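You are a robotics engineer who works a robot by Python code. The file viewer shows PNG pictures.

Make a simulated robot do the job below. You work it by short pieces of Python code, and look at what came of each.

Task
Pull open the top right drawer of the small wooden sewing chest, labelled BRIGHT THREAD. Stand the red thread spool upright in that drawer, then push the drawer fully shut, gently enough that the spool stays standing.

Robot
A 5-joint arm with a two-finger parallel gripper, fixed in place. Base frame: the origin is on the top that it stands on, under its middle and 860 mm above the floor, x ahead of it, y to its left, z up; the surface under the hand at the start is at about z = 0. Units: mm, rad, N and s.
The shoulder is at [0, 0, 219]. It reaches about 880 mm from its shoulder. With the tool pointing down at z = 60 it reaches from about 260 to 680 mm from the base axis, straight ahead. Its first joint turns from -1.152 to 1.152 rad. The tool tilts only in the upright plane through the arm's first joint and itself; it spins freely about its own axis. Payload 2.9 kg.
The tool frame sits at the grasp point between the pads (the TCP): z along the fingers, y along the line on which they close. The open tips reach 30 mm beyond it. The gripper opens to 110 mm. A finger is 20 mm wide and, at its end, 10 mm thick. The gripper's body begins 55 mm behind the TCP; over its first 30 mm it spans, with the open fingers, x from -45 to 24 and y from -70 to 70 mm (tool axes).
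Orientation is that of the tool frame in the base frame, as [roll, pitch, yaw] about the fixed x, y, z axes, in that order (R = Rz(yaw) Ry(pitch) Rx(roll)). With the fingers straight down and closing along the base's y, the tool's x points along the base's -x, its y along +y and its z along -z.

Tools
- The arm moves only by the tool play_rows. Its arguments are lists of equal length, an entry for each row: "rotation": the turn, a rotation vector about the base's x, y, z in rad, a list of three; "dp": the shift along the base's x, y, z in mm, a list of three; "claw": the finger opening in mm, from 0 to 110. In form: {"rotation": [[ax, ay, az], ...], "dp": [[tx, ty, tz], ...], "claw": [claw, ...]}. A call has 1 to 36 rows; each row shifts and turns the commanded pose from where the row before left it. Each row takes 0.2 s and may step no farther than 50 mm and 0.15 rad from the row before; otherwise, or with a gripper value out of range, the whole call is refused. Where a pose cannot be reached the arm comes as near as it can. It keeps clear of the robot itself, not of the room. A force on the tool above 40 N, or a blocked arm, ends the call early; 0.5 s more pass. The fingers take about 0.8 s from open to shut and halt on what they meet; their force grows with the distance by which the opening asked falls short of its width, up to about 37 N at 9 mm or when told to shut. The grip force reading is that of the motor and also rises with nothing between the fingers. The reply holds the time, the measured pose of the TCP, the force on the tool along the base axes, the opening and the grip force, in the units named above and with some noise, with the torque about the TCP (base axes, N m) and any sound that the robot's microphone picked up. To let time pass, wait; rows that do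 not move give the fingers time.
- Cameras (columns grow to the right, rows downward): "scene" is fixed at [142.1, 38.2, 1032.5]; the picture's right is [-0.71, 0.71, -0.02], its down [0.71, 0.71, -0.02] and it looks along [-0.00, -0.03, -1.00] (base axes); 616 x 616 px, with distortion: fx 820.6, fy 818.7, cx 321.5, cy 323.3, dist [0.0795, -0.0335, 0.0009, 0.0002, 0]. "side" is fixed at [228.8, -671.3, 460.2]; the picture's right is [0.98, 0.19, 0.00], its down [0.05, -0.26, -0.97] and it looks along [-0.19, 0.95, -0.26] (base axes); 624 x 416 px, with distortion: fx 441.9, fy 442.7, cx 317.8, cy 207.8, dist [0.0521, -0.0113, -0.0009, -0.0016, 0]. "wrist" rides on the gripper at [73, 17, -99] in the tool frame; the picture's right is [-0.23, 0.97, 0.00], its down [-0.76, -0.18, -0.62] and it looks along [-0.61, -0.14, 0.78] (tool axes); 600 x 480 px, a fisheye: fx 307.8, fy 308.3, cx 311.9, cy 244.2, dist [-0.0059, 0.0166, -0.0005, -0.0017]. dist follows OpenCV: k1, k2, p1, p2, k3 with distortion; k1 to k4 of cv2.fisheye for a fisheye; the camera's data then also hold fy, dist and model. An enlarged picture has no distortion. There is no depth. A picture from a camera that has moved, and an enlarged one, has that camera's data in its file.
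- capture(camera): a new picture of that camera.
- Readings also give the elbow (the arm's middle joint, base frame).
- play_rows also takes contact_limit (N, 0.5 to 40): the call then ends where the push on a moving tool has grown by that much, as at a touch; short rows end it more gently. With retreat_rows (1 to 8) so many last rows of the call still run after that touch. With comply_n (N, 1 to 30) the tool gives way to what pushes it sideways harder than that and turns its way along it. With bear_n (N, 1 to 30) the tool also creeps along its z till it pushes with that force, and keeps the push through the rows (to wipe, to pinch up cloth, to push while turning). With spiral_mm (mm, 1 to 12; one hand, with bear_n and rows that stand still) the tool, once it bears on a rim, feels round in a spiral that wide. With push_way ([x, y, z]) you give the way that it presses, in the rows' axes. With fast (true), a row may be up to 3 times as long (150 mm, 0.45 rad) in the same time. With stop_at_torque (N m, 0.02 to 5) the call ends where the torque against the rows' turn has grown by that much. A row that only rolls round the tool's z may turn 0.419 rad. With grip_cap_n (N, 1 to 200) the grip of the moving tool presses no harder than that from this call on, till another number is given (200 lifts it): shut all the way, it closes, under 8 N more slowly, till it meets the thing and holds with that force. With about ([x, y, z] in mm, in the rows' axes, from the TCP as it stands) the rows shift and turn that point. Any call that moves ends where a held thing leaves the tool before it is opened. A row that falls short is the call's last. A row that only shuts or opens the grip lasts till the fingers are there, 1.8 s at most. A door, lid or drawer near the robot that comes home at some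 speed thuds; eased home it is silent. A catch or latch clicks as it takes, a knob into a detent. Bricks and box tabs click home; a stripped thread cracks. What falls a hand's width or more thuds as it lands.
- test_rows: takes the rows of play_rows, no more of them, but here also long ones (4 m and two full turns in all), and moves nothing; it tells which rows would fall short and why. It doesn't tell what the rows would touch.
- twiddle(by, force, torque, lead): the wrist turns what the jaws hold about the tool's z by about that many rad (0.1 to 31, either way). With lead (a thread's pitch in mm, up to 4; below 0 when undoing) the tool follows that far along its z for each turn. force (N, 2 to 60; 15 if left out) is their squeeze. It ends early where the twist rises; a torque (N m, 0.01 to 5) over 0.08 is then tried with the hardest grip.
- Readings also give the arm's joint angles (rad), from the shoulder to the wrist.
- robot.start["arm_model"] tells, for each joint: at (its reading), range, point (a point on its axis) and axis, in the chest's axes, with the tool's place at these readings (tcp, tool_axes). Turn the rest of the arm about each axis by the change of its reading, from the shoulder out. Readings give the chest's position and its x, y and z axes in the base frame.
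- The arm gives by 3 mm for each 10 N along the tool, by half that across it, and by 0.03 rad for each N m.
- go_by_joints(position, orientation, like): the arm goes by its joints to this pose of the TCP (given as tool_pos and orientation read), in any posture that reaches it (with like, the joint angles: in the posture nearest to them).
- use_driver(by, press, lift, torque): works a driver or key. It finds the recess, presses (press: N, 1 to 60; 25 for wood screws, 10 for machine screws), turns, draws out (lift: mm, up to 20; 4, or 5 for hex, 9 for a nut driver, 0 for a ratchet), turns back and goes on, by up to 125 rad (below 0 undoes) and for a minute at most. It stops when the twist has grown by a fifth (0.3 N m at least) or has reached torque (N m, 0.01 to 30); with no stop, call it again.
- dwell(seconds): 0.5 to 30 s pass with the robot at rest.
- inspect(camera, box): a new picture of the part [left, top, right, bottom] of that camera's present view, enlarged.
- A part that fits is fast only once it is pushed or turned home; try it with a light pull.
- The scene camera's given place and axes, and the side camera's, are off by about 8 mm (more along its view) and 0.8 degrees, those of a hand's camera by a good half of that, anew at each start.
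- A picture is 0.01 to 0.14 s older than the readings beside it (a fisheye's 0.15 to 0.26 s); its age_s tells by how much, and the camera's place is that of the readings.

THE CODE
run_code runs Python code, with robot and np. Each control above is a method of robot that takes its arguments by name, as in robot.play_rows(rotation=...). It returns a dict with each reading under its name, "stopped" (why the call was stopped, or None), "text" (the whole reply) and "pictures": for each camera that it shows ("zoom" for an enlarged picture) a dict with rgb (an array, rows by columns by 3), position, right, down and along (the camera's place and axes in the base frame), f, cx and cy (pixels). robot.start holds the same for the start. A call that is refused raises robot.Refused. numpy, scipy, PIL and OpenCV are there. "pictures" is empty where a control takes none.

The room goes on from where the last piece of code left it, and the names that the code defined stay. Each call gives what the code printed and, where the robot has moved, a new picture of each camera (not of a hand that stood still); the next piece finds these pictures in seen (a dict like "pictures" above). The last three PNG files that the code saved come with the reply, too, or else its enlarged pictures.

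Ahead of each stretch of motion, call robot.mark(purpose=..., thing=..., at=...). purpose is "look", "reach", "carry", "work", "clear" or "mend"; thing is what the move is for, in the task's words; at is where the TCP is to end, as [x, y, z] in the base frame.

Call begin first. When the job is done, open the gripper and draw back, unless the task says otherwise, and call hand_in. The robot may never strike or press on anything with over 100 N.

Request:
begin()

```text
The code runs in /workdir/runs/start0.
time_s: 0.0
tool_pos: [252.1, 294.2, 444.7]
orientation: [3.141, 0.0, 3.141]
force: [0.2, -0.9, 0.3]
torque: [0.01, 0.01, 0.03]
grip_width: 109.9
grasp_force: 0.0
joint angles: [-0.866, 0.087, 0.0, 1.3, 0.0, 1.754, 0.866]
elbow: [33.6, 46.5, 553.0]
chest position: [0.4, -0.0, 218.8]
chest axes: [[1.0, 0.0, 0.0], [0.0, 1.0, 0.0], [0.0, 0.0, 1.0]]
at 0 s; pictures: scene, wrist, side
```

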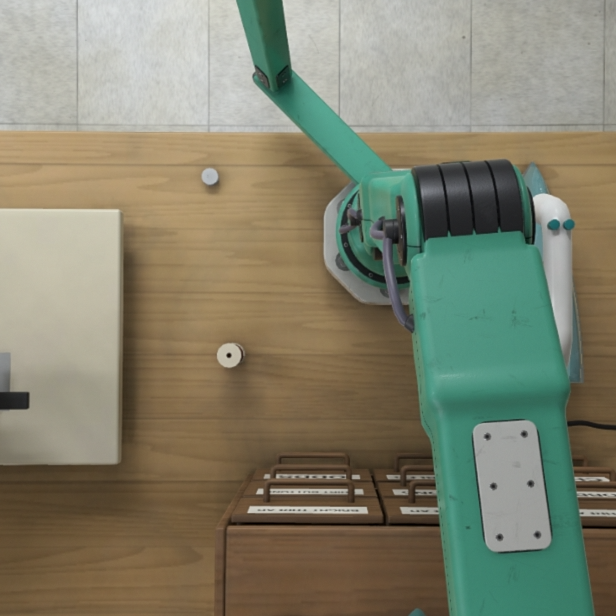

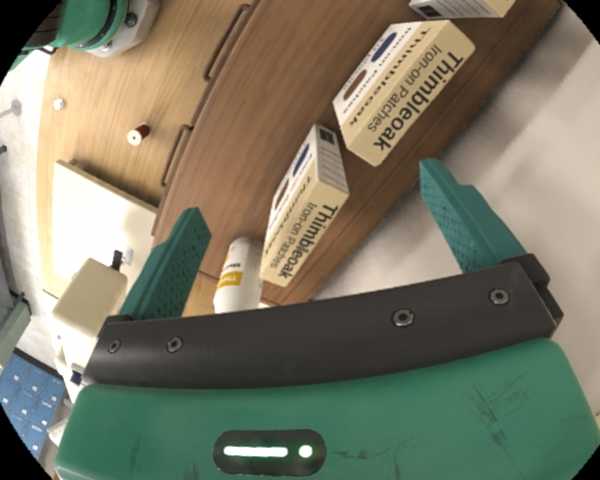

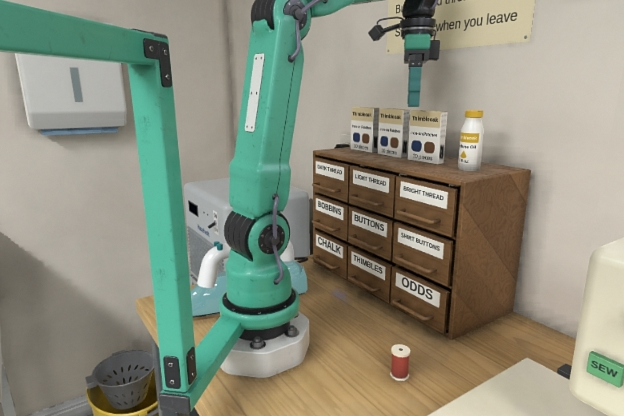

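```python
import json
print({k:v for k,v in robot.start.items() if k not in('pictures',)})
for k,p in robot.start['pictures'].items():
    print(k,{a:b for a,b in p.items() if a!='rgb'})
z1=robot.inspect(camera='side',box=[290,130,540,350])
z2=robot.inspect(camera='scene',box=[200,420,400,616])
z3=robot.inspect(camera='side',box=[360,330,440,400])
for z in (z1,z2,z3):
    p=z['pictures']['zoom'];print(p['rgb'].shape,{a:b for a,b in p.items() if a!='rgb'})
```

```text
{'stopped': None, 'text': 'time_s: 0.0\ntool_pos: [252.1, 294.2, 444.7]\norientation: [3.141, 0.0, 3.141]\nforce: [0.2, -0.9, 0.3]\ntorque: [0.01, 0.01, 0.03]\ngrip_width: 109.9\ngrasp_force: 0.0\njoint angles: [-0.866, 0.087, 0.0, 1.3, 0.0, 1.754, 0.866]\nelbow: [33.6, 46.5, 553.0]\nchest position: [0.4, -0.0, 218.8]\nchest axes: [[1.0, 0.0, 0.0], [0.0, 1.0, 0.0], [0.0, 0.0, 1.0]]', 'time_s': 0.0, 'tool_pos': [252.1, 294.2, 444.7], 'orientation': [3.141, 0.0, 3.141], 'force': [0.2, -0.9, 0.3], 'torque': [0.01, 0.01, 0.03], 'grip_width': 109.9, 'grasp_force': 0.0, 'joint angles': [-0.866, 0.087, 0.0, 1.3, 0.0, 1.754, 0.866], 'elbow': [33.6, 46.5, 553.0], 'chest position': [0.4, -0.0, 218.8], 'chest axes': [[1.0, 0.0, 0.0], [0.0, 1.0, 0.0], [0.0, 0.0, 1.0]], 'arm_model': {'at': [-0.86638, 0.08744, 0.0, 1.29975, 0.0, 1.75406, 0.86586], 'range': [[-1.11701, 1.11701], [-1.46608, 2.05949], [0.0, 0.0], [0.03491, 2.56563], [0.0, 0.0], [-1.8675, 2.16421], [-3.00197, 3.00197]], 'point': [[0.0, 0.0, -119.0], [0.0, 0.0, 0.0], [5.8, 6.8, 101.6], [38.0, 44.7, 336.2], [103.8, 122.2, 384.6], [251.0, 295.4, 426.9], [251.0, 295.4, 360.9]], 'axis': [[0.0, 0.0, -1.0], [-0.762, 0.6476, 0.0], [0.0, 0.0, 0.0], [-0.762, 0.6476, 0.0], [0.0, 0.0, 0.0], [-0.762, 0.6476, 0.0], [0.0003, 0.0003, -1.0]], 'slides': [False, False, False,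 False, False, False, False], 'tcp': [251.1, 295.4, 225.9], 'tool_axes': [[-1.0, -0.0006, -0.0003], [-0.0006, 1.0, 0.0003], [0.0003, 0.0003, -1.0]]}}
scene {'position': array([ 142.1,   38.2, 1032.5]), 'right': array([-0.707 ,  0.707 , -0.0181]), 'down': array([ 0.7072,  0.7067, -0.0199]), 'along': array([-0.0012, -0.0269, -0.9996]), 'f': 820.6, 'cx': 321.5, 'cy': 323.3, 'fy': 818.7, 'dist': array([ 0.0795, -0.0335,  0.0009,  0.0002,  0.    ]), 'model': 'radial', 'age_s': 0.034}
wrist {'position': array([177.6, 312.5, 542.1]), 'right': array([2.278e-01, 9.738e-01, 2.000e-04]), 'down': array([ 0.7606, -0.178 ,  0.6244]), 'along': array([ 0.608 , -0.1421, -0.7811]), 'f': 307.8, 'cx': 311.9, 'cy': 244.2, 'fy': 308.3, 'dist': array([-0.0059,  0.0166, -0.0005, -0.0017]), 'model': 'fisheye', 'age_s': 0.246}
side {'position': array([ 228.8, -671.3,  460.2]), 'right': array([0.9814, 0.1918, 0.    ]), 'down': array([ 0.0502, -0.257 , -0.9651]), 'along': array([-0.1851,  0.9472, -0.2619]), 'f': 441.9, 'cx': 317.8, 'cy': 207.8, 'fy': 442.7, 'dist': array([ 0.0521, -0.0113, -0.0009, -0.0016,  0.    ]), 'model': 'radial', 'age_s': 0.025}
(414, 624, 3) {'position': array([ 228.8, -671.3,  460.2]), 'right': array([0.9814, 0.1918, 0.    ]), 'down': array([ 0.0502, -0.257 , -0.9651]), 'along': array([-0.1851,  0.9472, -0.2619]), 'f': 836.0, 'cx': 130.0, 'cy': 146.5, 'age_s': 0.025}
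(616, 616, 3) {'position': array([ 142.1,   38.2, 1032.5]), 'right': array([-0.707 ,  0.707 , -0.0181]), 'down': array([ 0.7072,  0.7067, -0.0199]), 'along': array([-0.0012, -0.0269, -0.9996]), 'f': 2534.3, 'cx': 374.0, 'cy': -289.7, 'age_s': 0.034}
(414, 624, 3) {'position': array([ 228.8, -671.3,  460.2]), 'right': array([0.9814, 0.1918, 0.    ]), 'down': array([ 0.0502, -0.257 , -0.9651]), 'along': array([-0.1851,  0.9472, -0.2619]), 'f': 2649.1, 'cx': -178.5, 'cy': -727.0, 'age_s': 0.025}
at 0 s; pictures: 002_zoom.png, 003_zoom.png, 004_zoom.png
```

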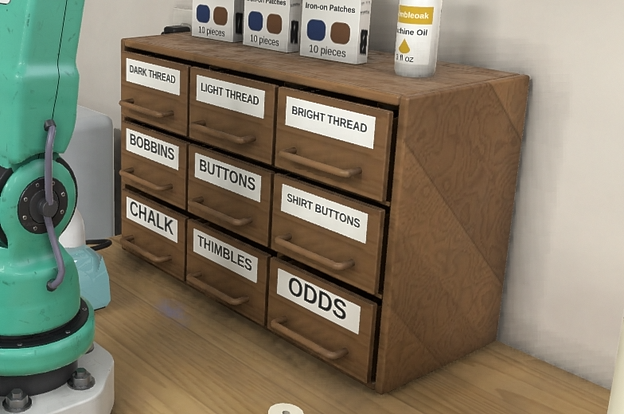

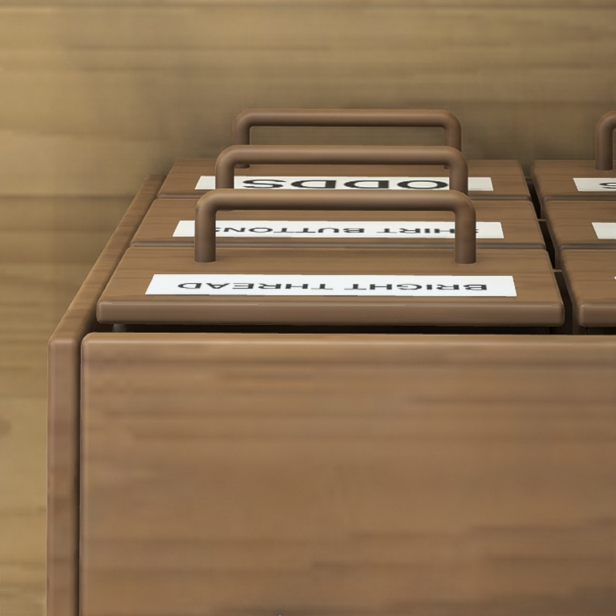

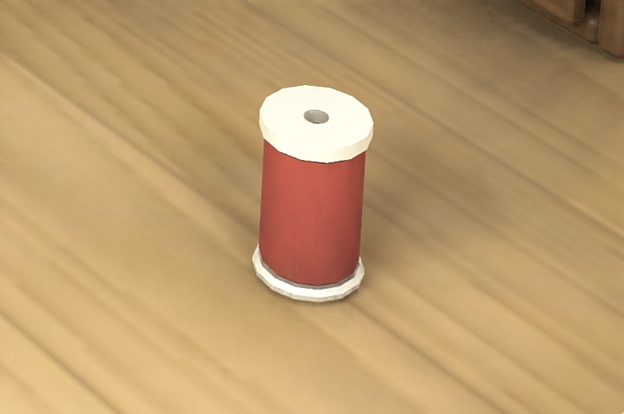

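```python
import cv2
from PIL import Image, ImageDraw
from scipy.spatial.transform import Rotation as Rot
def camR(p): return np.array([p['right'],p['down'],p['along']],float).T
def ray(p,u,v):
    fx=p['f'];fy=p.get('fy',fx)
    K=np.array([[fx,0,p['cx']],[0,fy,p['cy']],[0,0,1.]])
    pt=np.array([[[u,v]]],float)
    if p.get('model')=='fisheye':
        x,y=cv2.fisheye.undistortPoints(pt,K,np.array(p['dist'],float))[0,0]
    elif 'dist' in p:
        x,y=cv2.undistortPoints(pt,K,np.array(p['dist'],float))[0,0]
    else:
        x,y=(u-p['cx'])/fx,(v-p['cy'])/fy
    d=camR(p)@np.array([x,y,1.]);return np.array(p['position'],float),d/np.linalg.norm(d)
def proj(p,P):
    P=np.atleast_2d(np.array(P,float))
    c=(P-np.array(p['position']))@camR(p)
    fx=p['f'];fy=p.get('fy',fx)
    K=np.array([[fx,0,p['cx']],[0,fy,p['cy']],[0,0,1.]])
    if p.get('model')=='fisheye':
        return cv2.fisheye.projectPoints(c[None],np.zeros(3),np.zeros(3),K,np.array(p['dist'],float))[0][0]
    d=np.array(p.get('dist',np.zeros(5)),float)
    return cv2.projectPoints(c,np.zeros(3),np.zeros(3),K,d)[0][:,0]
def tri(*rays):
    A=np.zeros((3,3));b=np.zeros(3)
    for o,d in rays:
        M=np.eye(3)-np.outer(d,d);A+=M;b+=M@o
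    P=np.linalg.solve(A,b)
    return P,[round(float(np.linalg.norm(np.cross(P-o,d))),1) for o,d in rays]
def onz(r,z):
    o,d=r;return o+d*(z-o[2])/d[2]
np.set_printoptions(precision=3,suppress=True)
S0=robot.start['pictures']
Z1,Z2,Z3=[z['pictures']['zoom'] for z in (z1,z2,z3)]
print('spool top',tri(ray(S0['scene'],229.5,355.5),ray(Z3,316,117)), tri(ray(S0['scene'],229.5,355.5),ray(Z3,316,117),ray(S0['wrist'],134,138)))
print('handle right corner',tri(ray(Z2,206,200),ray(Z1,346,175)))
print('handle left corner',tri(ray(Z2,465,200),ray(Z1,282,155)))
print('handle right foot',tri(ray(Z2,205,260),ray(Z1,358,171)))
print('chest front right top',tri(ray(Z2,49,338),ray(Z1,406,98)))
print('drawer top right',tri(ray(Z2,97,305),ray(Z1,389,112)))
print('drawer top left',tri(ray(Z2,563,305),ray(Z1,277,86)))
print('label TR',tri(ray(Z2,145,294),ray(Z1,376,117)))
print('label TL',tri(ray(Z2,517,296),ray(Z1,286,96)))
print('label BR',tri(ray(Z2,154,274),ray(Z1,373,149)))
print('label BL',tri(ray(Z2,512,276),ray(Z1,285,125)))
print('chest bottom',tri(ray(Z2,148,176),ray(Z1,381,394)), onz(ray(Z1,381,394),0))
print('spool base',onz(ray(Z3,308,276),0))
a=robot.inspect(camera='side',box=[385,170,475,240])['pictures']['zoom']
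b=robot.inspect(camera='wrist',box=[110,80,230,200])['pictures']['zoom']
c=robot.inspect(camera='scene',box=[180,305,280,405])['pictures']['zoom']
Z4,Z5,Z6=a,b,c
```

```text
spool top (array([241.856, -38.177,  60.578]), [3.2, 3.2]) (array([242.832, -35.325,  57.015]), [3.9, 4.2, 3.1])
handle right corner (array([285.021,  88.239, 233.965]), [2.3, 2.3])
handle left corner (array([226.63 , 145.432, 234.001]), [3.0, 3.0])
handle right foot (array([297.405, 101.276, 234.794]), [3.2, 3.2])
chest front right top (array([330.589,  79.778, 309.906]), [2.2, 2.2])
drawer top right (array([317.702,  83.62 , 295.874]), [2.2, 2.2])
drawer top left (array([219.49 , 177.998, 297.567]), [4.5, 4.5])
label TR (array([307.447,  91.652, 288.937]), [1.9, 1.9])
label TL (array([228.532, 168.31 , 289.525]), [4.0, 4.0])
label BR (array([307.461,  91.433, 259.145]), [2.4, 2.4])
label BL (array([228.979, 168.226, 259.545]), [4.0, 4.0])
chest bottom (array([332.703,  78.651,  18.59 ]), [3.5, 3.5]) [333.355 109.146   0.   ]
spool base [239.172 -21.965  -0.   ]
at 0 s; pictures: 005_zoom.png, 006_zoom.png, 007_zoom.png
```

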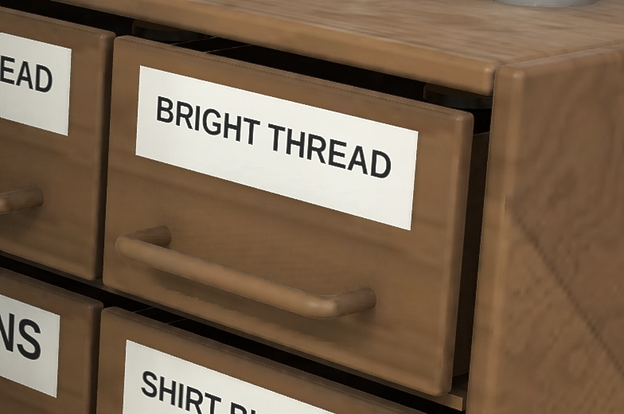

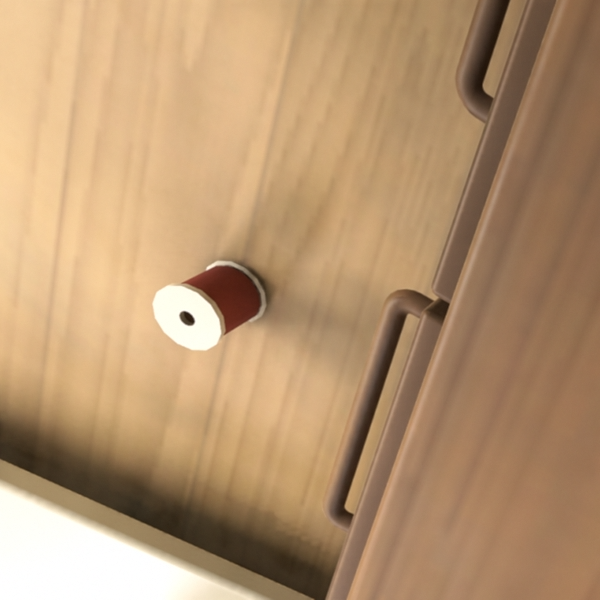

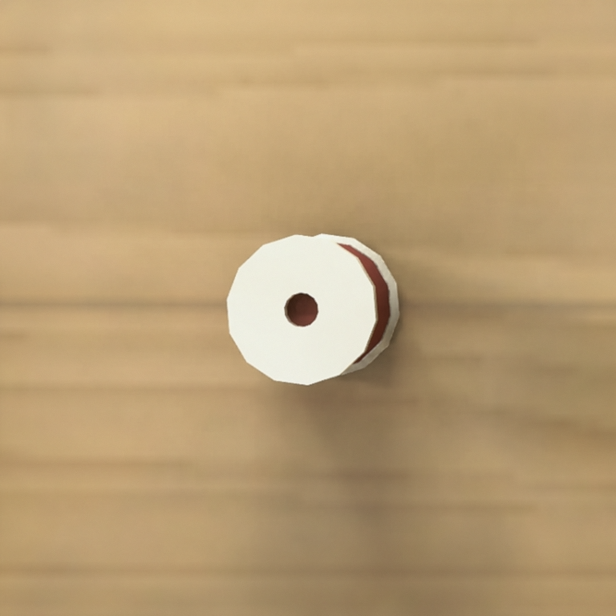

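```python
Z7=robot.inspect(camera='side',box=[340,0,510,115])['pictures']['zoom']
Z8=robot.inspect(camera='side',box=[340,90,540,190])['pictures']['zoom']
Z9=robot.inspect(camera='wrist',box=[120,120,380,340])['pictures']['zoom']
```

```text
at 0 s; pictures: 008_zoom.png, 009_zoom.png, 010_zoom.png
```

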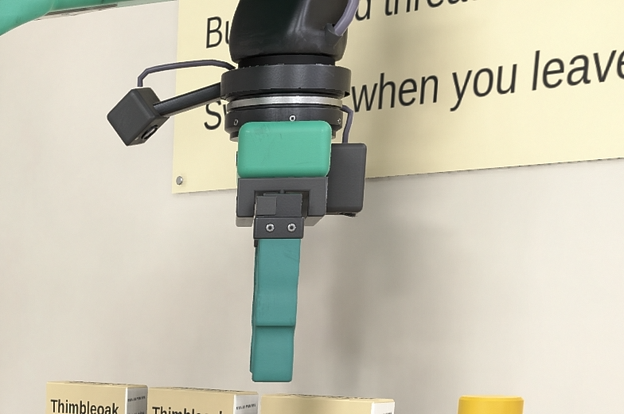

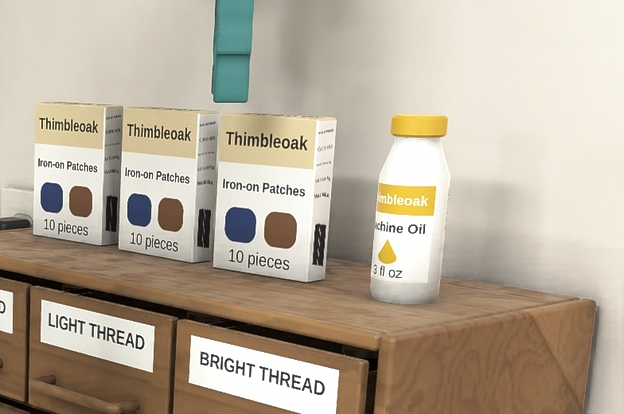

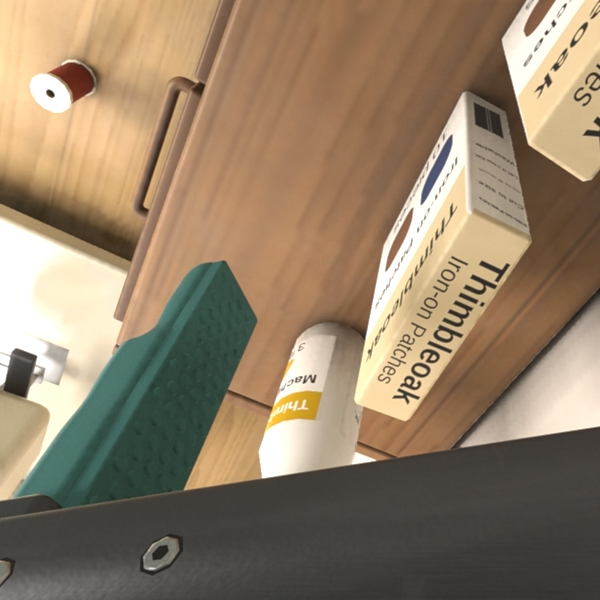

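```python
from scipy.optimize import least_squares
print(proj(Z7,[[242.1,229.2,414.7],[262.1,229.2,414.7],[177.6,312.5,542.1]]))
print(proj(Z9,[[242.1,239.2,414.7],[262.1,239.2,414.7]]), proj(S0['wrist'],[[242.1,349.2,414.7],[262.1,349.2,414.7]]))
print(proj(S0['scene'],[[0,0,0],[0,0,40],[0,0,100]]))
Z10=robot.inspect(camera='scene',box=[310,150,480,320])['pictures']['zoom']
Z11=robot.inspect(camera='side',box=[190,285,330,385])['pictures']['zoom']
Z12=robot.inspect(camera='wrist',box=[390,130,560,300])['pictures']['zoom']
```

```text
[[271.494 398.685]
 [309.866 399.065]
 [166.791 161.677]]
[[231.147 267.121]
 [265.055 328.561]] [[420.518 164.292]
 [422.162 200.374]]
[[394.779 238.468]
 [397.138 234.387]
 [401.059 227.606]]
at 0 s; pictures: 011_zoom.png, 012_zoom.png, 013_zoom.png
```

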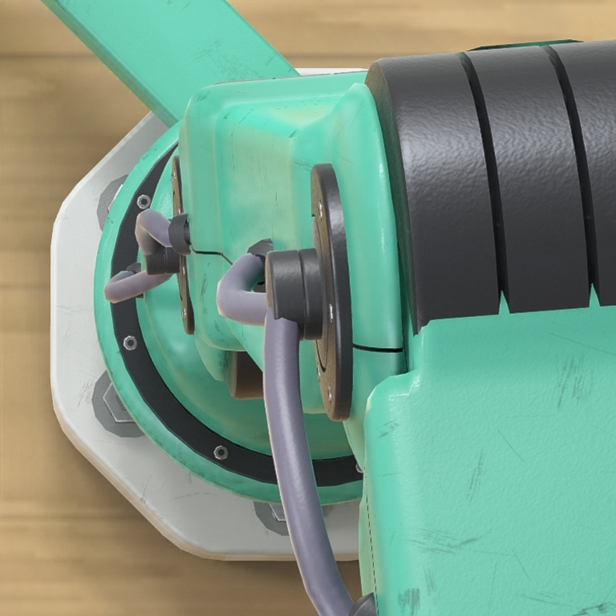

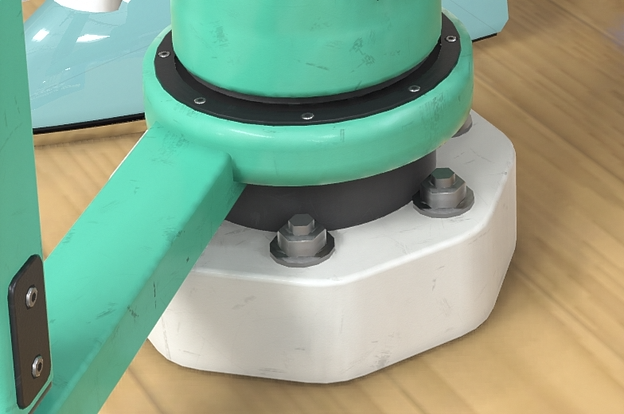

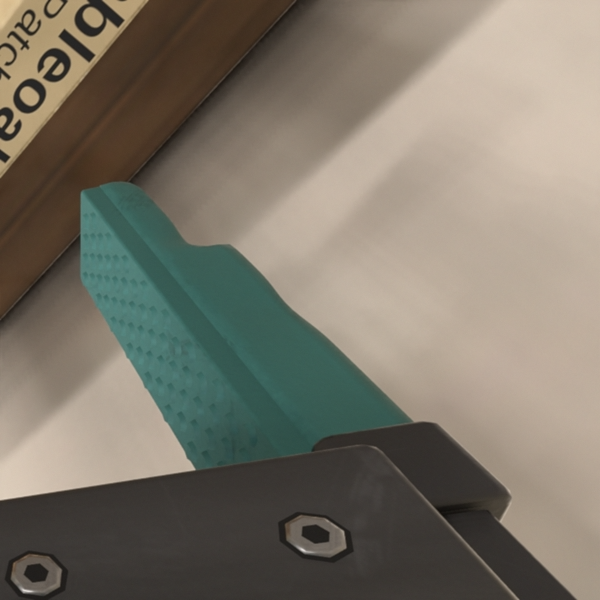

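```python
def corr(p,e):
    q={k:v for k,v in p.items()}
    R=camR(p); U,_,Vt=np.linalg.svd(R);R=U@Vt
    q['position']=np.array(p['position'])+R@e[:3]
    R2=R@Rot.from_rotvec(e[3:]).as_matrix()
    q['right'],q['down'],q['along']=R2.T
    return q
for uv in [(143.5,201),(130,343),(221,452),(361,466)]: print(onz(ray(Z10,*uv),100))
for uv in [(164,54),(199,100),(307,116),(414,89),(451,38)]: print(onz(ray(Z11,*uv),110))
obs={
 'spool':[('side',Z3,316,117),('wrist',Z5,187,318),('scene',Z6,301.5,310)],
 'labTR':[('scene',Z2,145,294.5),('side',Z4,418,131)],
 'labTL':[('scene',Z2,517,296.5),('side',Z4,140,66)],
 'labBR':[('scene',Z2,154,274),('side',Z4,410.5,230)],
 'labBL':[('scene',Z2,512,276),('side',Z4,136,155)],
 'bTFL':[('side',Z8,220,113),('wrist',Z9,470,208)],
 'bTFR':[('side',Z8,318,119),('wrist',Z9,355,402)],
 'bTBR':[('side',Z8,337,117),('wrist',Z9,405,421)],
 'bBFL':[('side',Z8,213,268),('wrist',Z9,465,91)],
 'footR':[('scene',Z2,205,260),('side',Z4,367,298)],
 'footL':[('scene',Z2,465.5,261.5),('side',Z4,163,236)],
}
known=[('side',Z7,252,381,[242.1,229.2,414.7],3),('side',Z7,291,381,[262.1,229.2,414.7],3),
 ('wrist',Z9,225,260,[242.1,239.2,414.7],4),('wrist',Z9,258,321,[262.1,239.2,414.7],4),
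 ('wrist',Z12,80,189,[242.1,349.2,414.7],6),('wrist',Z12,80,280,[262.1,349.2,414.7],6)]
print(proj(Z12,[[242.1,349.2,414.7],[262.1,349.2,414.7]]))
```

```text
[ 23.625 -59.279 100.   ]
[ 58.247 -30.689 100.   ]
[ 62.351  13.718 100.   ]
[ 34.526  47.842 100.   ]
[-62.81  -16.988 110.   ]
[-33.8   -51.683 110.   ]
[ 12.044 -55.834 110.   ]
[ 46.947 -26.621 110.   ]
[ 50.408  20.192 110.   ]
[[ 83.125 199.487]
 [ 82.955 289.987]]
at 0 s; pictures: none, as the robot has not moved
```

```python
screws=[('scene',Z10,uv,k) for uv,k in zip([(143.5,201),(130,343),(221,452),(361,466)],[0,1,2,3])]+[('side',Z11,uv,k) for uv,k in zip([(164,54),(199,100),(307,116),(414,89),(451,38)],[-2,-1,0,1,2])]
cams=['scene','side','wrist']
extra=[]
def solve():
    names=list(obs)
    P0=[tri(*[ray(p,u,v) for c,p,u,v in obs[n]])[0] for n in names]
    def unpack(x):
        E={c:np.r_[x[6*i:6*i+3],x[6*i+3:6*i+6]/1000] for i,c in enumerate(cams)}
        return E,x[18:21],dict(zip(names,x[21:].reshape(-1,3)))
    def rr(E,c,p,u,v,P,s=0.6):
        o,d=ray(corr(p,E[c]),u,v); return np.cross(np.array(P)-o,d)/s
    def res(x):
        E,(r,h,ph),P=unpack(x);out=[]
        for i,c in enumerate(cams):
            k=0.55 if c=='wrist' else 1
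            out+= [x[6*i:6*i+3]/np.array([5,5,9])/k,x[6*i+3:6*i+6]/9/k]
        for n in names:
            for c,p,u,v in obs[n]: out.append(rr(E,c,p,u,v,P[n],0.8))
        for c,p,u,v,Q,s in known: out.append(rr(E,c,p,u,v,Q,1.0))
        for c,p,uv,k in screws:
            a=ph+k*np.pi/4; out.append(rr(E,c,p,*uv,[r*np.cos(a),r*np.sin(a),h]))
        sp=P['spool']; out.append(rr(E,'side',Z3,308,272,[sp[0],sp[1],0],1.0))
        out.append(np.array([P['labTR'][2]-P['labTL'][2],P['labBR'][2]-P['labBL'][2]])/0.5)
        for f in extra: out.append(f(E,P,rr))
        return np.concatenate(out)
    s=least_squares(res,np.r_[np.zeros(18),59,105,-1.26,np.ravel(P0)])
    E,sc,P=unpack(s.x);print('cost',s.cost,len(s.fun),sc)
    for c in cams:print(c,E[c][:3],np.degrees(E[c][3:]))
    for n in names:print(n,P[n])
    return E,P
E,P=solve()
def R_(c,p,u,v): return ray(corr(p,E[c]),u,v)
print('hR',tri(R_('scene',Z2,207,201),R_('side',Z4,322,306)))
print('hL',tri(R_('scene',Z2,464,201),R_('side',Z4,126,246)))
print('chest FRT',tri(R_('scene',Z2,49,337),R_('side',Z4,512,68)))
print('drawer TR',tri(R_('scene',Z2,97,305),R_('side',Z4,459,113)))
print('drawer TL',tri(R_('scene',Z2,563,305),R_('side',Z4,114,37)))
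print('chest bottom',onz(R_('side',Z1,381,394),0),onz(R_('side',Z1,497,341),0))
```

```text
cost 7.502133743145907 137 [ 59.706 102.272  -1.278]
scene [  0.068   0.841 -22.195] [0.062 0.295 0.114]
side [-0.042  4.101 -2.317] [-0.327  0.532  0.412]
wrist [1.241 2.159 0.586] [ 0.173 -0.065  0.045]
spool [245.032 -37.32   48.324]
labTR [314.399  97.231 277.272]
labTL [234.361 177.923 277.21 ]
labBR [314.379  96.892 247.39 ]
labBL [234.409 177.568 247.339]
bTFL [247.411 300.528 403.814]
bTFR [306.91  248.696 403.227]
bTBR [319.428 262.157 403.535]
bBFL [248.304 299.923 299.267]
footR [304.45  107.179 222.94 ]
footL [244.429 167.759 222.689]
hR (array([290.327,  94.006, 223.719]), [0.1, 0.1])
hL (array([231.719, 153.573, 222.625]), [0.8, 0.8])
chest FRT (array([337.885,  84.265, 299.879]), [0.5, 0.5])
drawer TR (array([324.776,  88.576, 285.273]), [0.2, 0.2])
drawer TL (array([225.531, 188.318, 284.308]), [0.1, 0.1])
chest bottom [338.761  87.15    0.   ] [475.878 219.208   0.   ]
at 0 s; pictures: none, as the robot has not moved
```

```python
def onplane(r,p0,nn):
    o,d=r;nn=np.array(nn,float);return o+d*((np.array(p0)-o)@nn)/(d@nn)
T0=np.array([252.1,294.2,444.7])
for uv in [(80,189),(100,184),(130,183),(160,207),(187,245),(230,245),(283,300),(345,352),(412,422),(435,422),(510,495),(380,445)]:
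    print(uv,onplane(R_('wrist',Z12,*uv),[242.1,0,0],[1,0,0])-T0)
bv=(P['labTL']+P['labBL']-P['labTR']-P['labBR']);bv[2]=0;bv/=np.linalg.norm(bv)
mv=np.array([bv[1],-bv[0],0]);print(bv,mv)
def bm(p): return np.array([p@bv,p@mv,p[2]])
def W(b,m,z): return b*bv+m*mv+np.array([0,0,z])
for n in P: print(n,bm(P[n]))
for uv in [(335,190),(335,211),(196,225),(476,225)]: print('bar',bm(onz(R_('scene',Z2,*uv),223)))
print('bottle',bm(onz(R_('side',Z8,405,293),299)))
print('machine',bm(onz(R_('scene',S0['scene'],122,463),50)),bm(onz(R_('scene',S0['scene'],122,210),50)))
R0=np.diag([-1.,1,-1])
def ori(p,tilt,yaw):
    # tool z leans outward by tilt in the arm's plane; tool y stays square to the level direction that x has at this yaw
    ph=np.arctan2(p[1],p[0]);z=np.array([np.sin(tilt)*np.cos(ph),np.sin(tilt)*np.sin(ph),-np.cos(tilt)])
    xh=np.array([-np.cos(yaw),-np.sin(yaw),0]);y=np.cross(z,xh);y/=np.linalg.norm(y)
    return np.c_[np.cross(y,z),y,z]
from scipy.interpolate import PchipInterpolator, CubicSpline
cmd=np.r_[T0,0,0,110.]
def plan(way,n,start=None,ease=True):
    K=np.array([cmd if start is None else start]+list(way),float)
    d=np.sqrt((np.diff(K[:,:3],axis=0)**2).sum(1)+(150*np.diff(K[:,3]))**2+(120*np.diff(K[:,4]))**2)+1e-6
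    s=np.r_[0,np.cumsum(d)]/d.sum();f=PchipInterpolator(s,K)
    t=np.arange(n+1)/n
    if ease:
        tt=np.linspace(0,1,401);v=np.minimum(1,np.minimum(tt,1-tt)/0.25);c=np.r_[0,np.cumsum((v[1:]+v[:-1])/2)];t=np.interp(t,tt,c/c[-1])
    return f(t)
def rows(Q):
    Rs=[ori(q[:3],q[3],q[4]) for q in Q]
    return dict(rotation=[Rot.from_matrix(b@a.T).as_rotvec().tolist() for a,b in zip(Rs,Rs[1:])],dp=np.diff(Q[:,:3],axis=0).tolist(),claw=np.clip(Q[1:,5],0,110).tolist())
def go(Q,**k):
    global cmd,last
    last=robot.play_rows(**rows(Q),**k);cmd=Q[-1].copy()
    print(last['text']);print('cmd',cmd,'bm meas',bm(np.array(last['tool_pos'])))
    Rm=Rot.from_euler('xyz',last['orientation']).as_matrix()
    print('ori err',Rot.from_matrix(Rm@ori(cmd[:3],cmd[3],cmd[4]).T).as_rotvec())
    return last
yawH=np.arctan2(-bv[1],-bv[0]);tH=np.radians(16)
bar=np.array([261,123.8,223.])
RH=ori(bar,tH,yawH)
grasp=bar-21*RH[:,2]
pre=grasp-35*RH[:,2]-5*RH[:,1]
print(yawH,grasp,pre)
Q1=plan([np.r_[245,268,462,0.02,-0.08,100],np.r_[226,150,440,0.16,-0.55,45],np.r_[pre-65*RH[:,2]-6*RH[:,1],tH,yawH,20],np.r_[pre,tH,yawH,20]],16)
print(Q1)
print(robot.test_rows(**rows(Q1))['text'])
Qt=np.vstack([Q1,plan([np.r_[grasp,tH,yawH,20]],2,Q1[-1])[1:],plan([np.r_[grasp-100*mv,tH,yawH,20]],10,np.r_[grasp,tH,yawH,20],False)[1:]])
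print(robot.test_rows(**rows(Qt))['text'])
```

```text
(80, 189) [-10.     55.301 -29.893]
(100, 184) [-10.     59.022 -30.178]
(130, 183) [-10.     63.693 -27.979]
(160, 207) [-10.     64.862 -16.707]
(187, 245) [-10.     63.863  -2.905]
(230, 245) [-10.     69.148  -0.471]
(283, 300) [-10.     68.906  15.646]
(345, 352) [-10.     69.854  28.139]
(412, 422) [-10.     69.49   40.988]
(435, 422) [-10.     71.397  41.499]
(510, 495) [-10.     71.27   51.981]
(380, 445) [-10.     64.945  43.463]
[-0.704  0.71   0.   ] [0.71  0.704 0.   ]
spool [-199.029  147.718   48.324]
labTR [-152.328  291.714  277.272]
labTL [-38.674 291.695 277.21 ]
labBR [-152.554  291.461  247.39 ]
labBL [-38.959 291.48  247.339]
bTFL [ 39.199 387.289 403.814]
bTFR [-39.501 393.044 403.227]
bTBR [-38.756 411.411 403.535]
bBFL [ 38.141 387.497 299.267]
footR [-138.259  291.654  222.94 ]
footL [-52.98  291.688 222.689]
bar [-95.751 268.621 223.   ]
bar [-95.734 275.462 223.   ]
bar [-141.213  280.226  223.   ]
bar [-49.645 279.814 223.   ]
bottle [-98.711 415.308 299.   ]
machine [-327.828  278.725   50.   ] [-330.365  -30.72    50.   ]
-0.7896300281910885 [255.77  121.319 243.186] [243.626 113.786 275.525]
[[252.1   294.2   444.7     0.      0.    110.   ]
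 [251.271 291.404 447.167   0.002  -0.008 108.984]
 [248.804 282.963 454.748   0.008  -0.033 105.861]
 [245.1   268.458 461.992   0.02   -0.078 100.187]
 [240.488 245.792 461.06    0.041  -0.158  90.496]
 [235.308 217.282 457.804   0.07   -0.267  77.522]
 [230.759 189.051 452.595   0.103  -0.381  64.159]
 [227.399 164.293 445.826   0.137  -0.486  52.11 ]
 [225.718 145.85  437.388   0.168  -0.569  42.903]
 [224.716 129.388 418.512   0.205  -0.649  34.433]
 [223.936 114.763 390.441   0.243  -0.723  26.765]
 [223.452 104.782 359.224   0.271  -0.775  21.471]
 [223.624 102.126 330.702   0.279  -0.79   20.   ]
 [229.789 104.665 306.896   0.279  -0.79   20.   ]
 [237.199 108.845 289.553   0.279  -0.79   20.   ]
 [242.032 112.41  279.043   0.279  -0.79   20.   ]
 [243.626 113.786 275.525   0.279  -0.79   20.   ]]
every row is in reach
every row is in reach
at 0 s; pictures: scene, wrist, side
```

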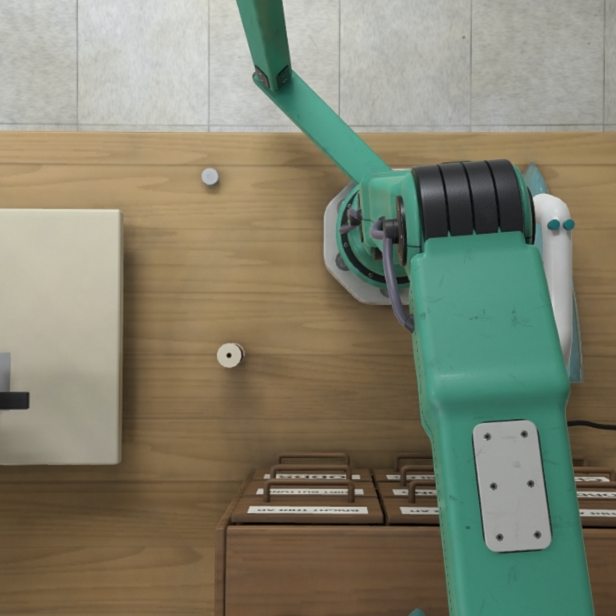

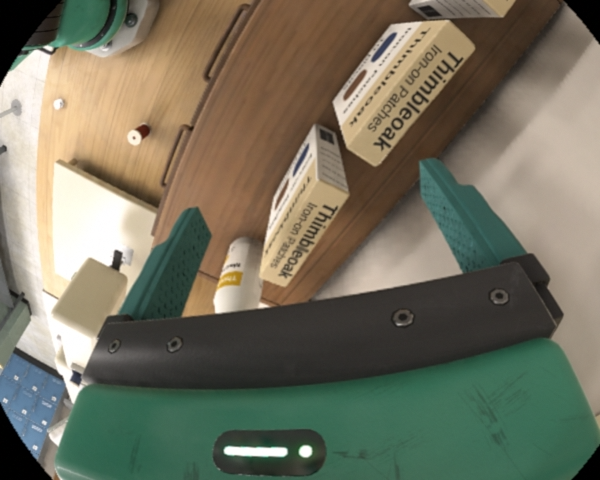

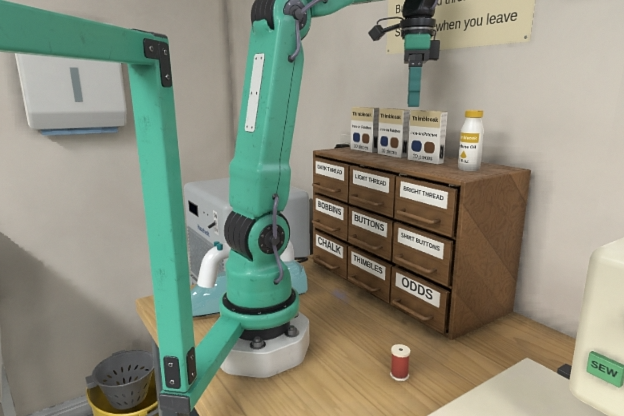

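```python
bar=W(-95.6,272.1,223)
grasp=bar-21*RH[:,2]
pre=grasp-28*RH[:,2]-2.3*RH[:,1]
Q1=plan([np.r_[246,268,462,0.02,-0.08,100],np.r_[232,160,440,0.16,-0.52,45],np.r_[pre-50*RH[:,2],tH,yawH,16],np.r_[pre,tH,yawH,16]],16)
robot.mark(purpose='reach',thing='handle of the BRIGHT THREAD drawer',at=grasp.tolist())
r=go(Q1)
print(r['pictures'].keys())
A1=robot.inspect(camera='side',box=[370,150,490,230])['pictures']['zoom']
A2=robot.inspect(camera='wrist',box=[220,100,400,280])['pictures']['zoom']
```

```text
time_s: 3.7
tool_pos: [245.5, 118.5, 270.6]
orientation: [2.877, 0.085, 2.327]
force: [0.8, 0.0, 0.2]
torque: [0.0, -0.02, -0.01]
grip_width: 16.2
grasp_force: 0.0
joint angles: [-0.449, -0.431, 0.0, 2.311, 0.0, 0.983, 1.253]
elbow: [-103.6, -50.9, 537.0]
joints allow a turn about the tool's z of: [1.745, -4.189]
chest position: [0.4, -0.0, 218.8]
chest axes: [[1.0, 0.0, 0.0], [0.0, 1.0, 0.0], [0.0, 0.0, 1.0]]
cmd [246.749 116.351 269.501   0.279  -0.79   16.   ] bm meas [-88.713 257.765 270.6  ]
ori err [ 0.003  0.003 -0.001]
dict_keys([])
at 4 s; pictures: scene, wrist, side, 018_zoom.png, 019_zoom.png
```

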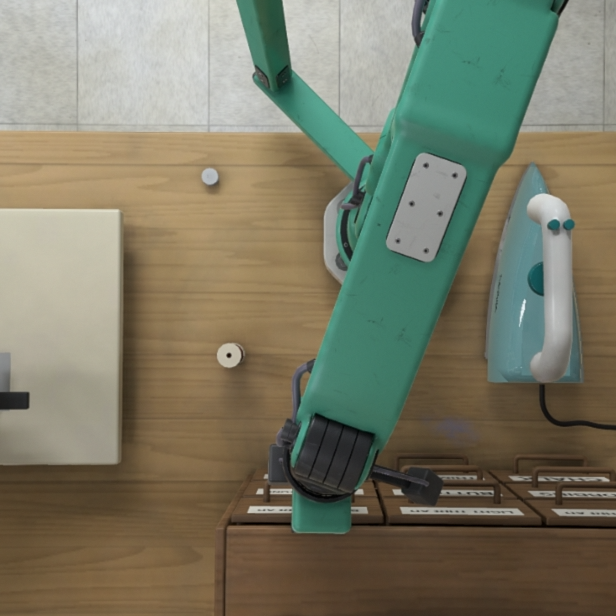

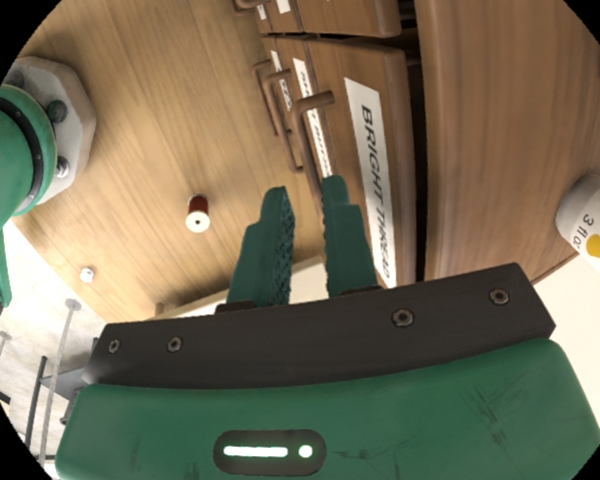

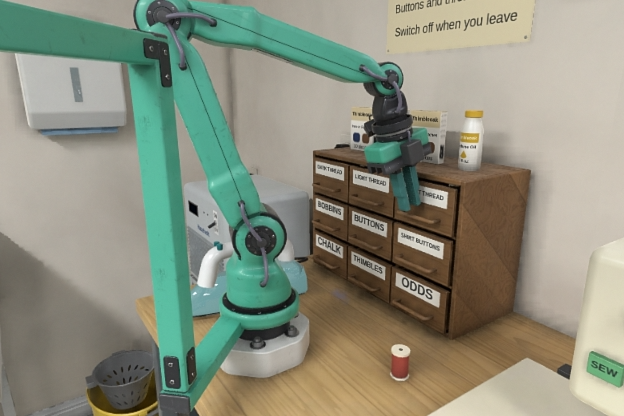

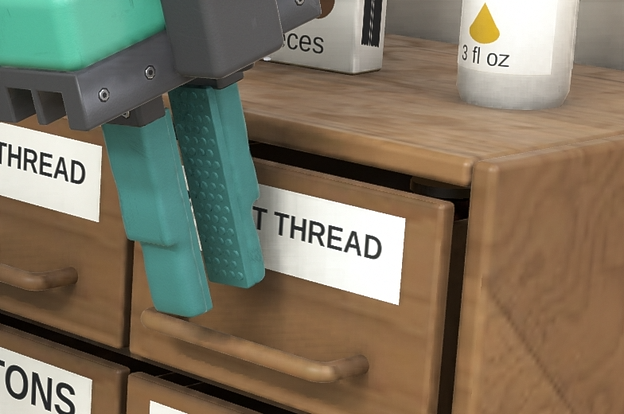

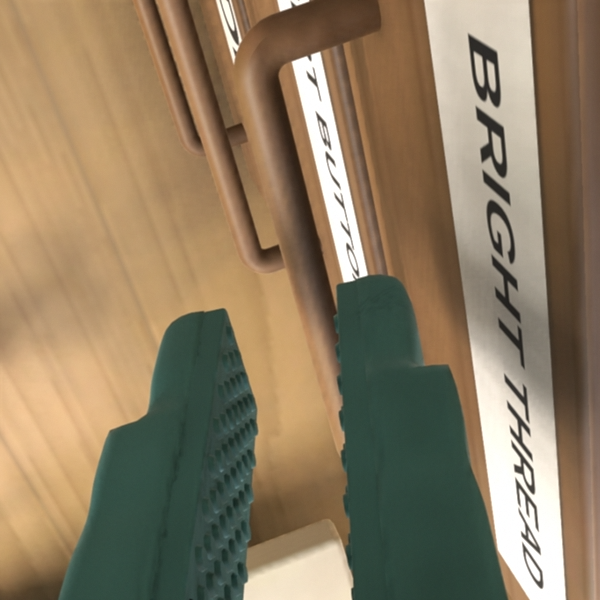

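```python
S1=dict(seen)
T1=np.array(last['tool_pos']);RT1=Rot.from_euler('xyz',last['orientation']).as_matrix()
print('cam in tool',RT1.T@(S1['wrist']['position']-T1),RT1.T@(A2['position']-T1), R0.T@(S0['wrist']['position']-T0))
A3=robot.inspect(camera='wrist',box=[280,50,400,170])['pictures']['zoom']
A4=robot.inspect(camera='wrist',box=[150,165,250,265])['pictures']['zoom']
for n in ['labTL','labBL','footL']: print(n,proj(corr(A3,E['wrist']),P[n]))
print('labBR',proj(corr(A2,E['wrist']),P['labBR']))
print('spool',proj(corr(A4,E['wrist']),P['spool']))
print('tips',proj(corr(A2,E['wrist']),[T1+RT1@[10,-8.1,30],T1+RT1@[10,8.1,30]]))
print('tips side',proj(corr(A1,E['side']),[T1+RT1@[-10,-8.1,30],T1+RT1@[-10,8.1,30],T1+RT1@[10,8.1,30]]))
print('bar',proj(corr(A2,E['wrist']),[W(b,272.1,223) for b in (-60,-80,-95,-110)]))
for uv in [(260,100),(283,200),(307,300)]: print(bm(onz(R_('wrist',A2,*uv),223)))
```

```text
cam in tool [ 73.028  17.378 -97.817] [ 73.028  17.378 -97.817] [ 74.5  18.3 -97.4]
labTL [[453.349 236.299]]
labBL [[304.124 172.38 ]]
footL [[247.99  271.502]]
labBR [[499.524 555.744]]
spool [[313.664 358.245]]
tips [[232.369 294.746]
 [335.398 272.226]]
tips side [[214.239 306.877]
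 [246.683 288.336]
 [206.064 280.747]]
bar [[257.194  95.376]
 [289.466 214.297]
 [310.17  290.59 ]
 [328.458 357.978]]
[-60.79 272.33 223.  ]
[-77.24  271.687 223.   ]
[-96.58  271.107 223.   ]
at 4 s; pictures: 021_zoom.png, 022_zoom.png
```

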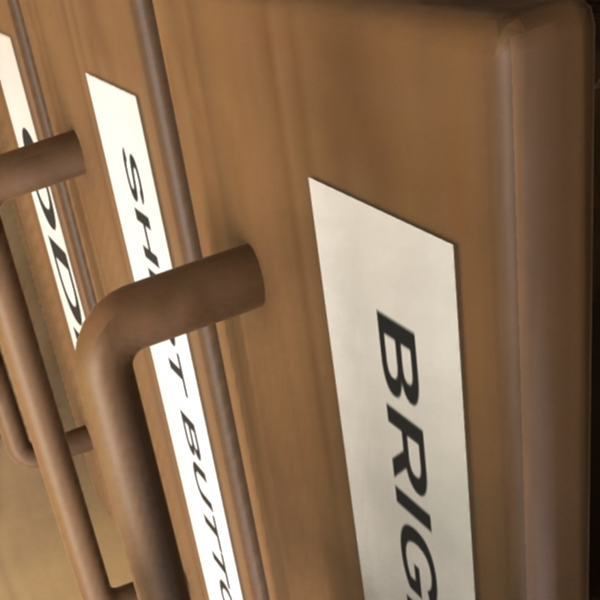

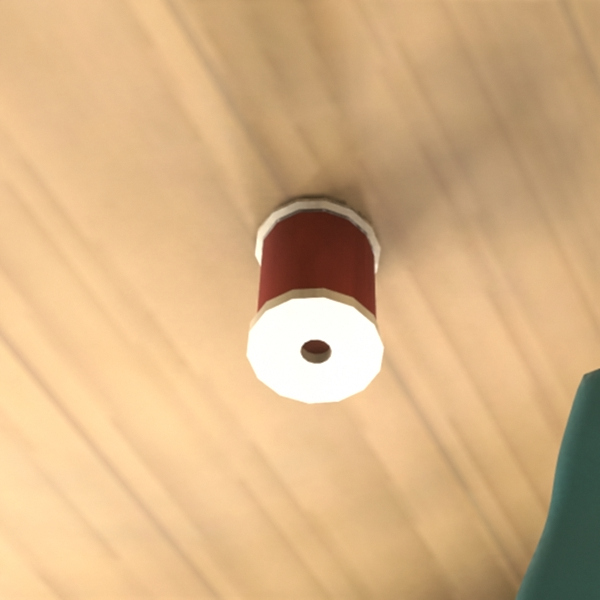

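```python
g=cmd[:3]+29*RH[:,2]-0.3*RH[:,1]
r=go(plan([np.r_[g,tH,yawH,16]],6,ease=False),contact_limit=6)
if not r['stopped']:
    q=cmd.copy();q[5]=0
    r=go(np.array([cmd,q]),grip_cap_n=20)
A5=robot.inspect(camera='side',box=[370,160,490,240])['pictures']['zoom']
A6=robot.inspect(camera='wrist',box=[220,100,400,280])['pictures']['zoom']
```

```text
time_s: 5.4
tool_pos: [253.0, 120.2, 242.4]
orientation: [2.877, 0.087, 2.327]
force: [-0.3, -0.1, 0.3]
torque: [-0.03, 0.02, 0.0]
grip_width: 16.2
grasp_force: 0.1
joint angles: [-0.443, -0.375, 0.0, 2.361, 0.0, 0.878, 1.246]
elbow: [-88.4, -42.7, 544.4]
joints allow a turn about the tool's z of: [1.745, -4.189]
chest position: [0.4, -0.0, 218.8]
chest axes: [[1.0, 0.0, 0.0], [0.0, 1.0, 0.0], [0.0, 0.0, 1.0]]
cmd [253.766 119.573 241.546   0.279  -0.79   16.   ] bm meas [-92.786 264.287 242.4  ]
ori err [ 0.001  0.002 -0.001]
time_s: 6.3
tool_pos: [253.1, 120.3, 242.5]
orientation: [2.878, 0.089, 2.33]
force: [3.1, -3.0, -0.2]
mean force: [0.71, -0.91, 0.42]
torque: [-0.05, -0.02, 0.05]
grip_width: 6.4
grasp_force: 32.8
joint angles: [-0.443, -0.375, 0.0, 2.361, 0.0, 0.876, 1.244]
elbow: [-88.4, -42.7, 544.4]
joints allow a turn about the tool's z of: [1.745, -4.189]
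chest position: [0.4, -0.0, 218.8]
chest axes: [[1.0, 0.0, 0.0], [0.0, 1.0, 0.0], [0.0, 0.0, 1.0]]
cmd [253.766 119.573 241.546   0.279  -0.79    0.   ] bm meas [-92.786 264.429 242.5  ]
ori err [-0.001  0.001  0.002]
at 6 s; pictures: scene, wrist, side, 025_zoom.png, 026_zoom.png
```

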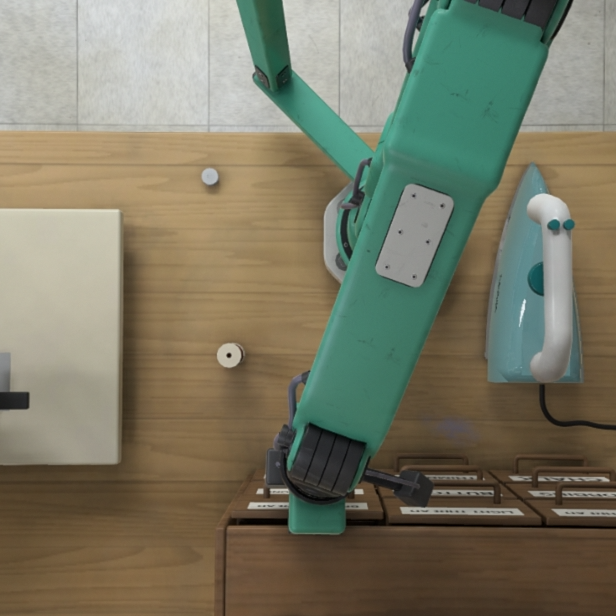

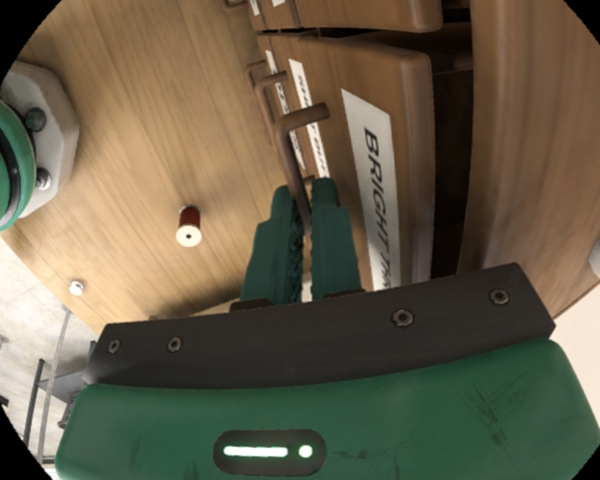

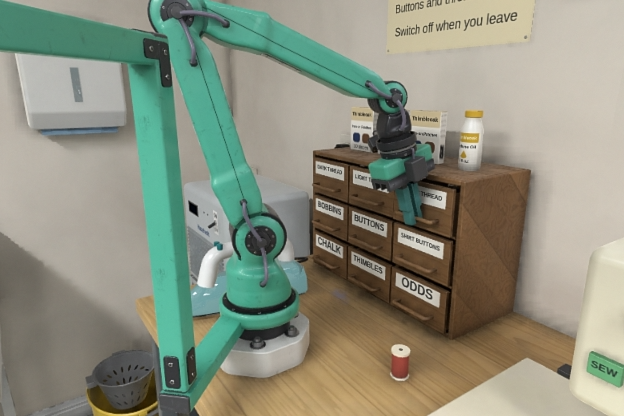

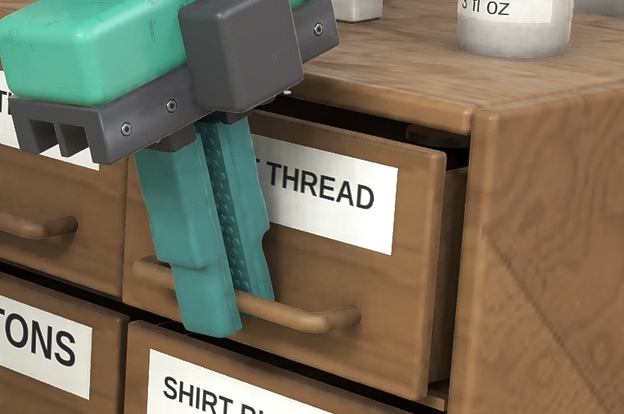

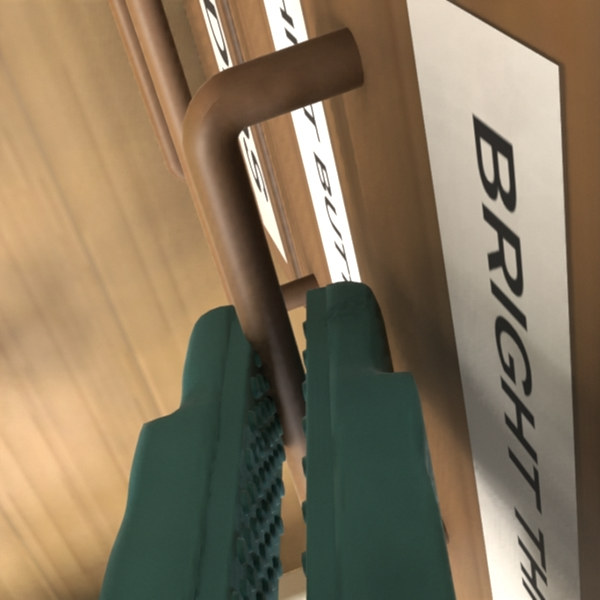

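```python
c0=cmd.copy();bp0=c0[:3]+21*ori(c0[:3],tH,yawH)[:,2]
def tcp_for(bp,t,yaw,L=21):
    p=bp.copy()
    for _ in range(3): p=bp-L*ori(p,t,yaw)[:,2]
    return p
steps=np.r_[0,np.cumsum([2,4]+[4.9]*17+[3.7,2])]
Q=np.array([np.r_[tcp_for(bp0-s*mv,tH,yawH),tH,yawH,0] for s in steps]);Q[0]=c0
robot.mark(purpose='work',thing='pull open the BRIGHT THREAD drawer',at=Q[-1,:3].tolist())
r=go(Q,contact_limit=15)
A7=robot.inspect(camera='side',box=[320,130,500,260])['pictures']['zoom']
A8=robot.inspect(camera='scene',box=[210,360,410,560])['pictures']['zoom']
```

```text
time_s: 11.1
tool_pos: [186.4, 54.5, 242.3]
orientation: [2.887, 0.132, 2.322]
force: [5.2, -3.8, 1.4]
torque: [-0.02, -0.04, 0.01]
grip_width: 6.4
grasp_force: 32.9
joint angles: [-0.284, -0.705, 0.0, 2.543, 0.0, 1.019, 1.087]
elbow: [-188.6, -54.6, 497.7]
joints allow a turn about the tool's z of: [1.92, -4.014]
chest position: [0.4, -0.0, 218.8]
chest axes: [[1.0, 0.0, 0.0], [0.0, 1.0, 0.0], [0.0, 0.0, 1.0]]
cmd [185.981  53.549 241.546   0.279  -0.79    0.   ] bm meas [-92.546 170.735 242.3  ]
ori err [ 0.002 -0.007  0.003]
at 11 s; pictures: scene, wrist, side, 029_zoom.png, 030_zoom.png
```

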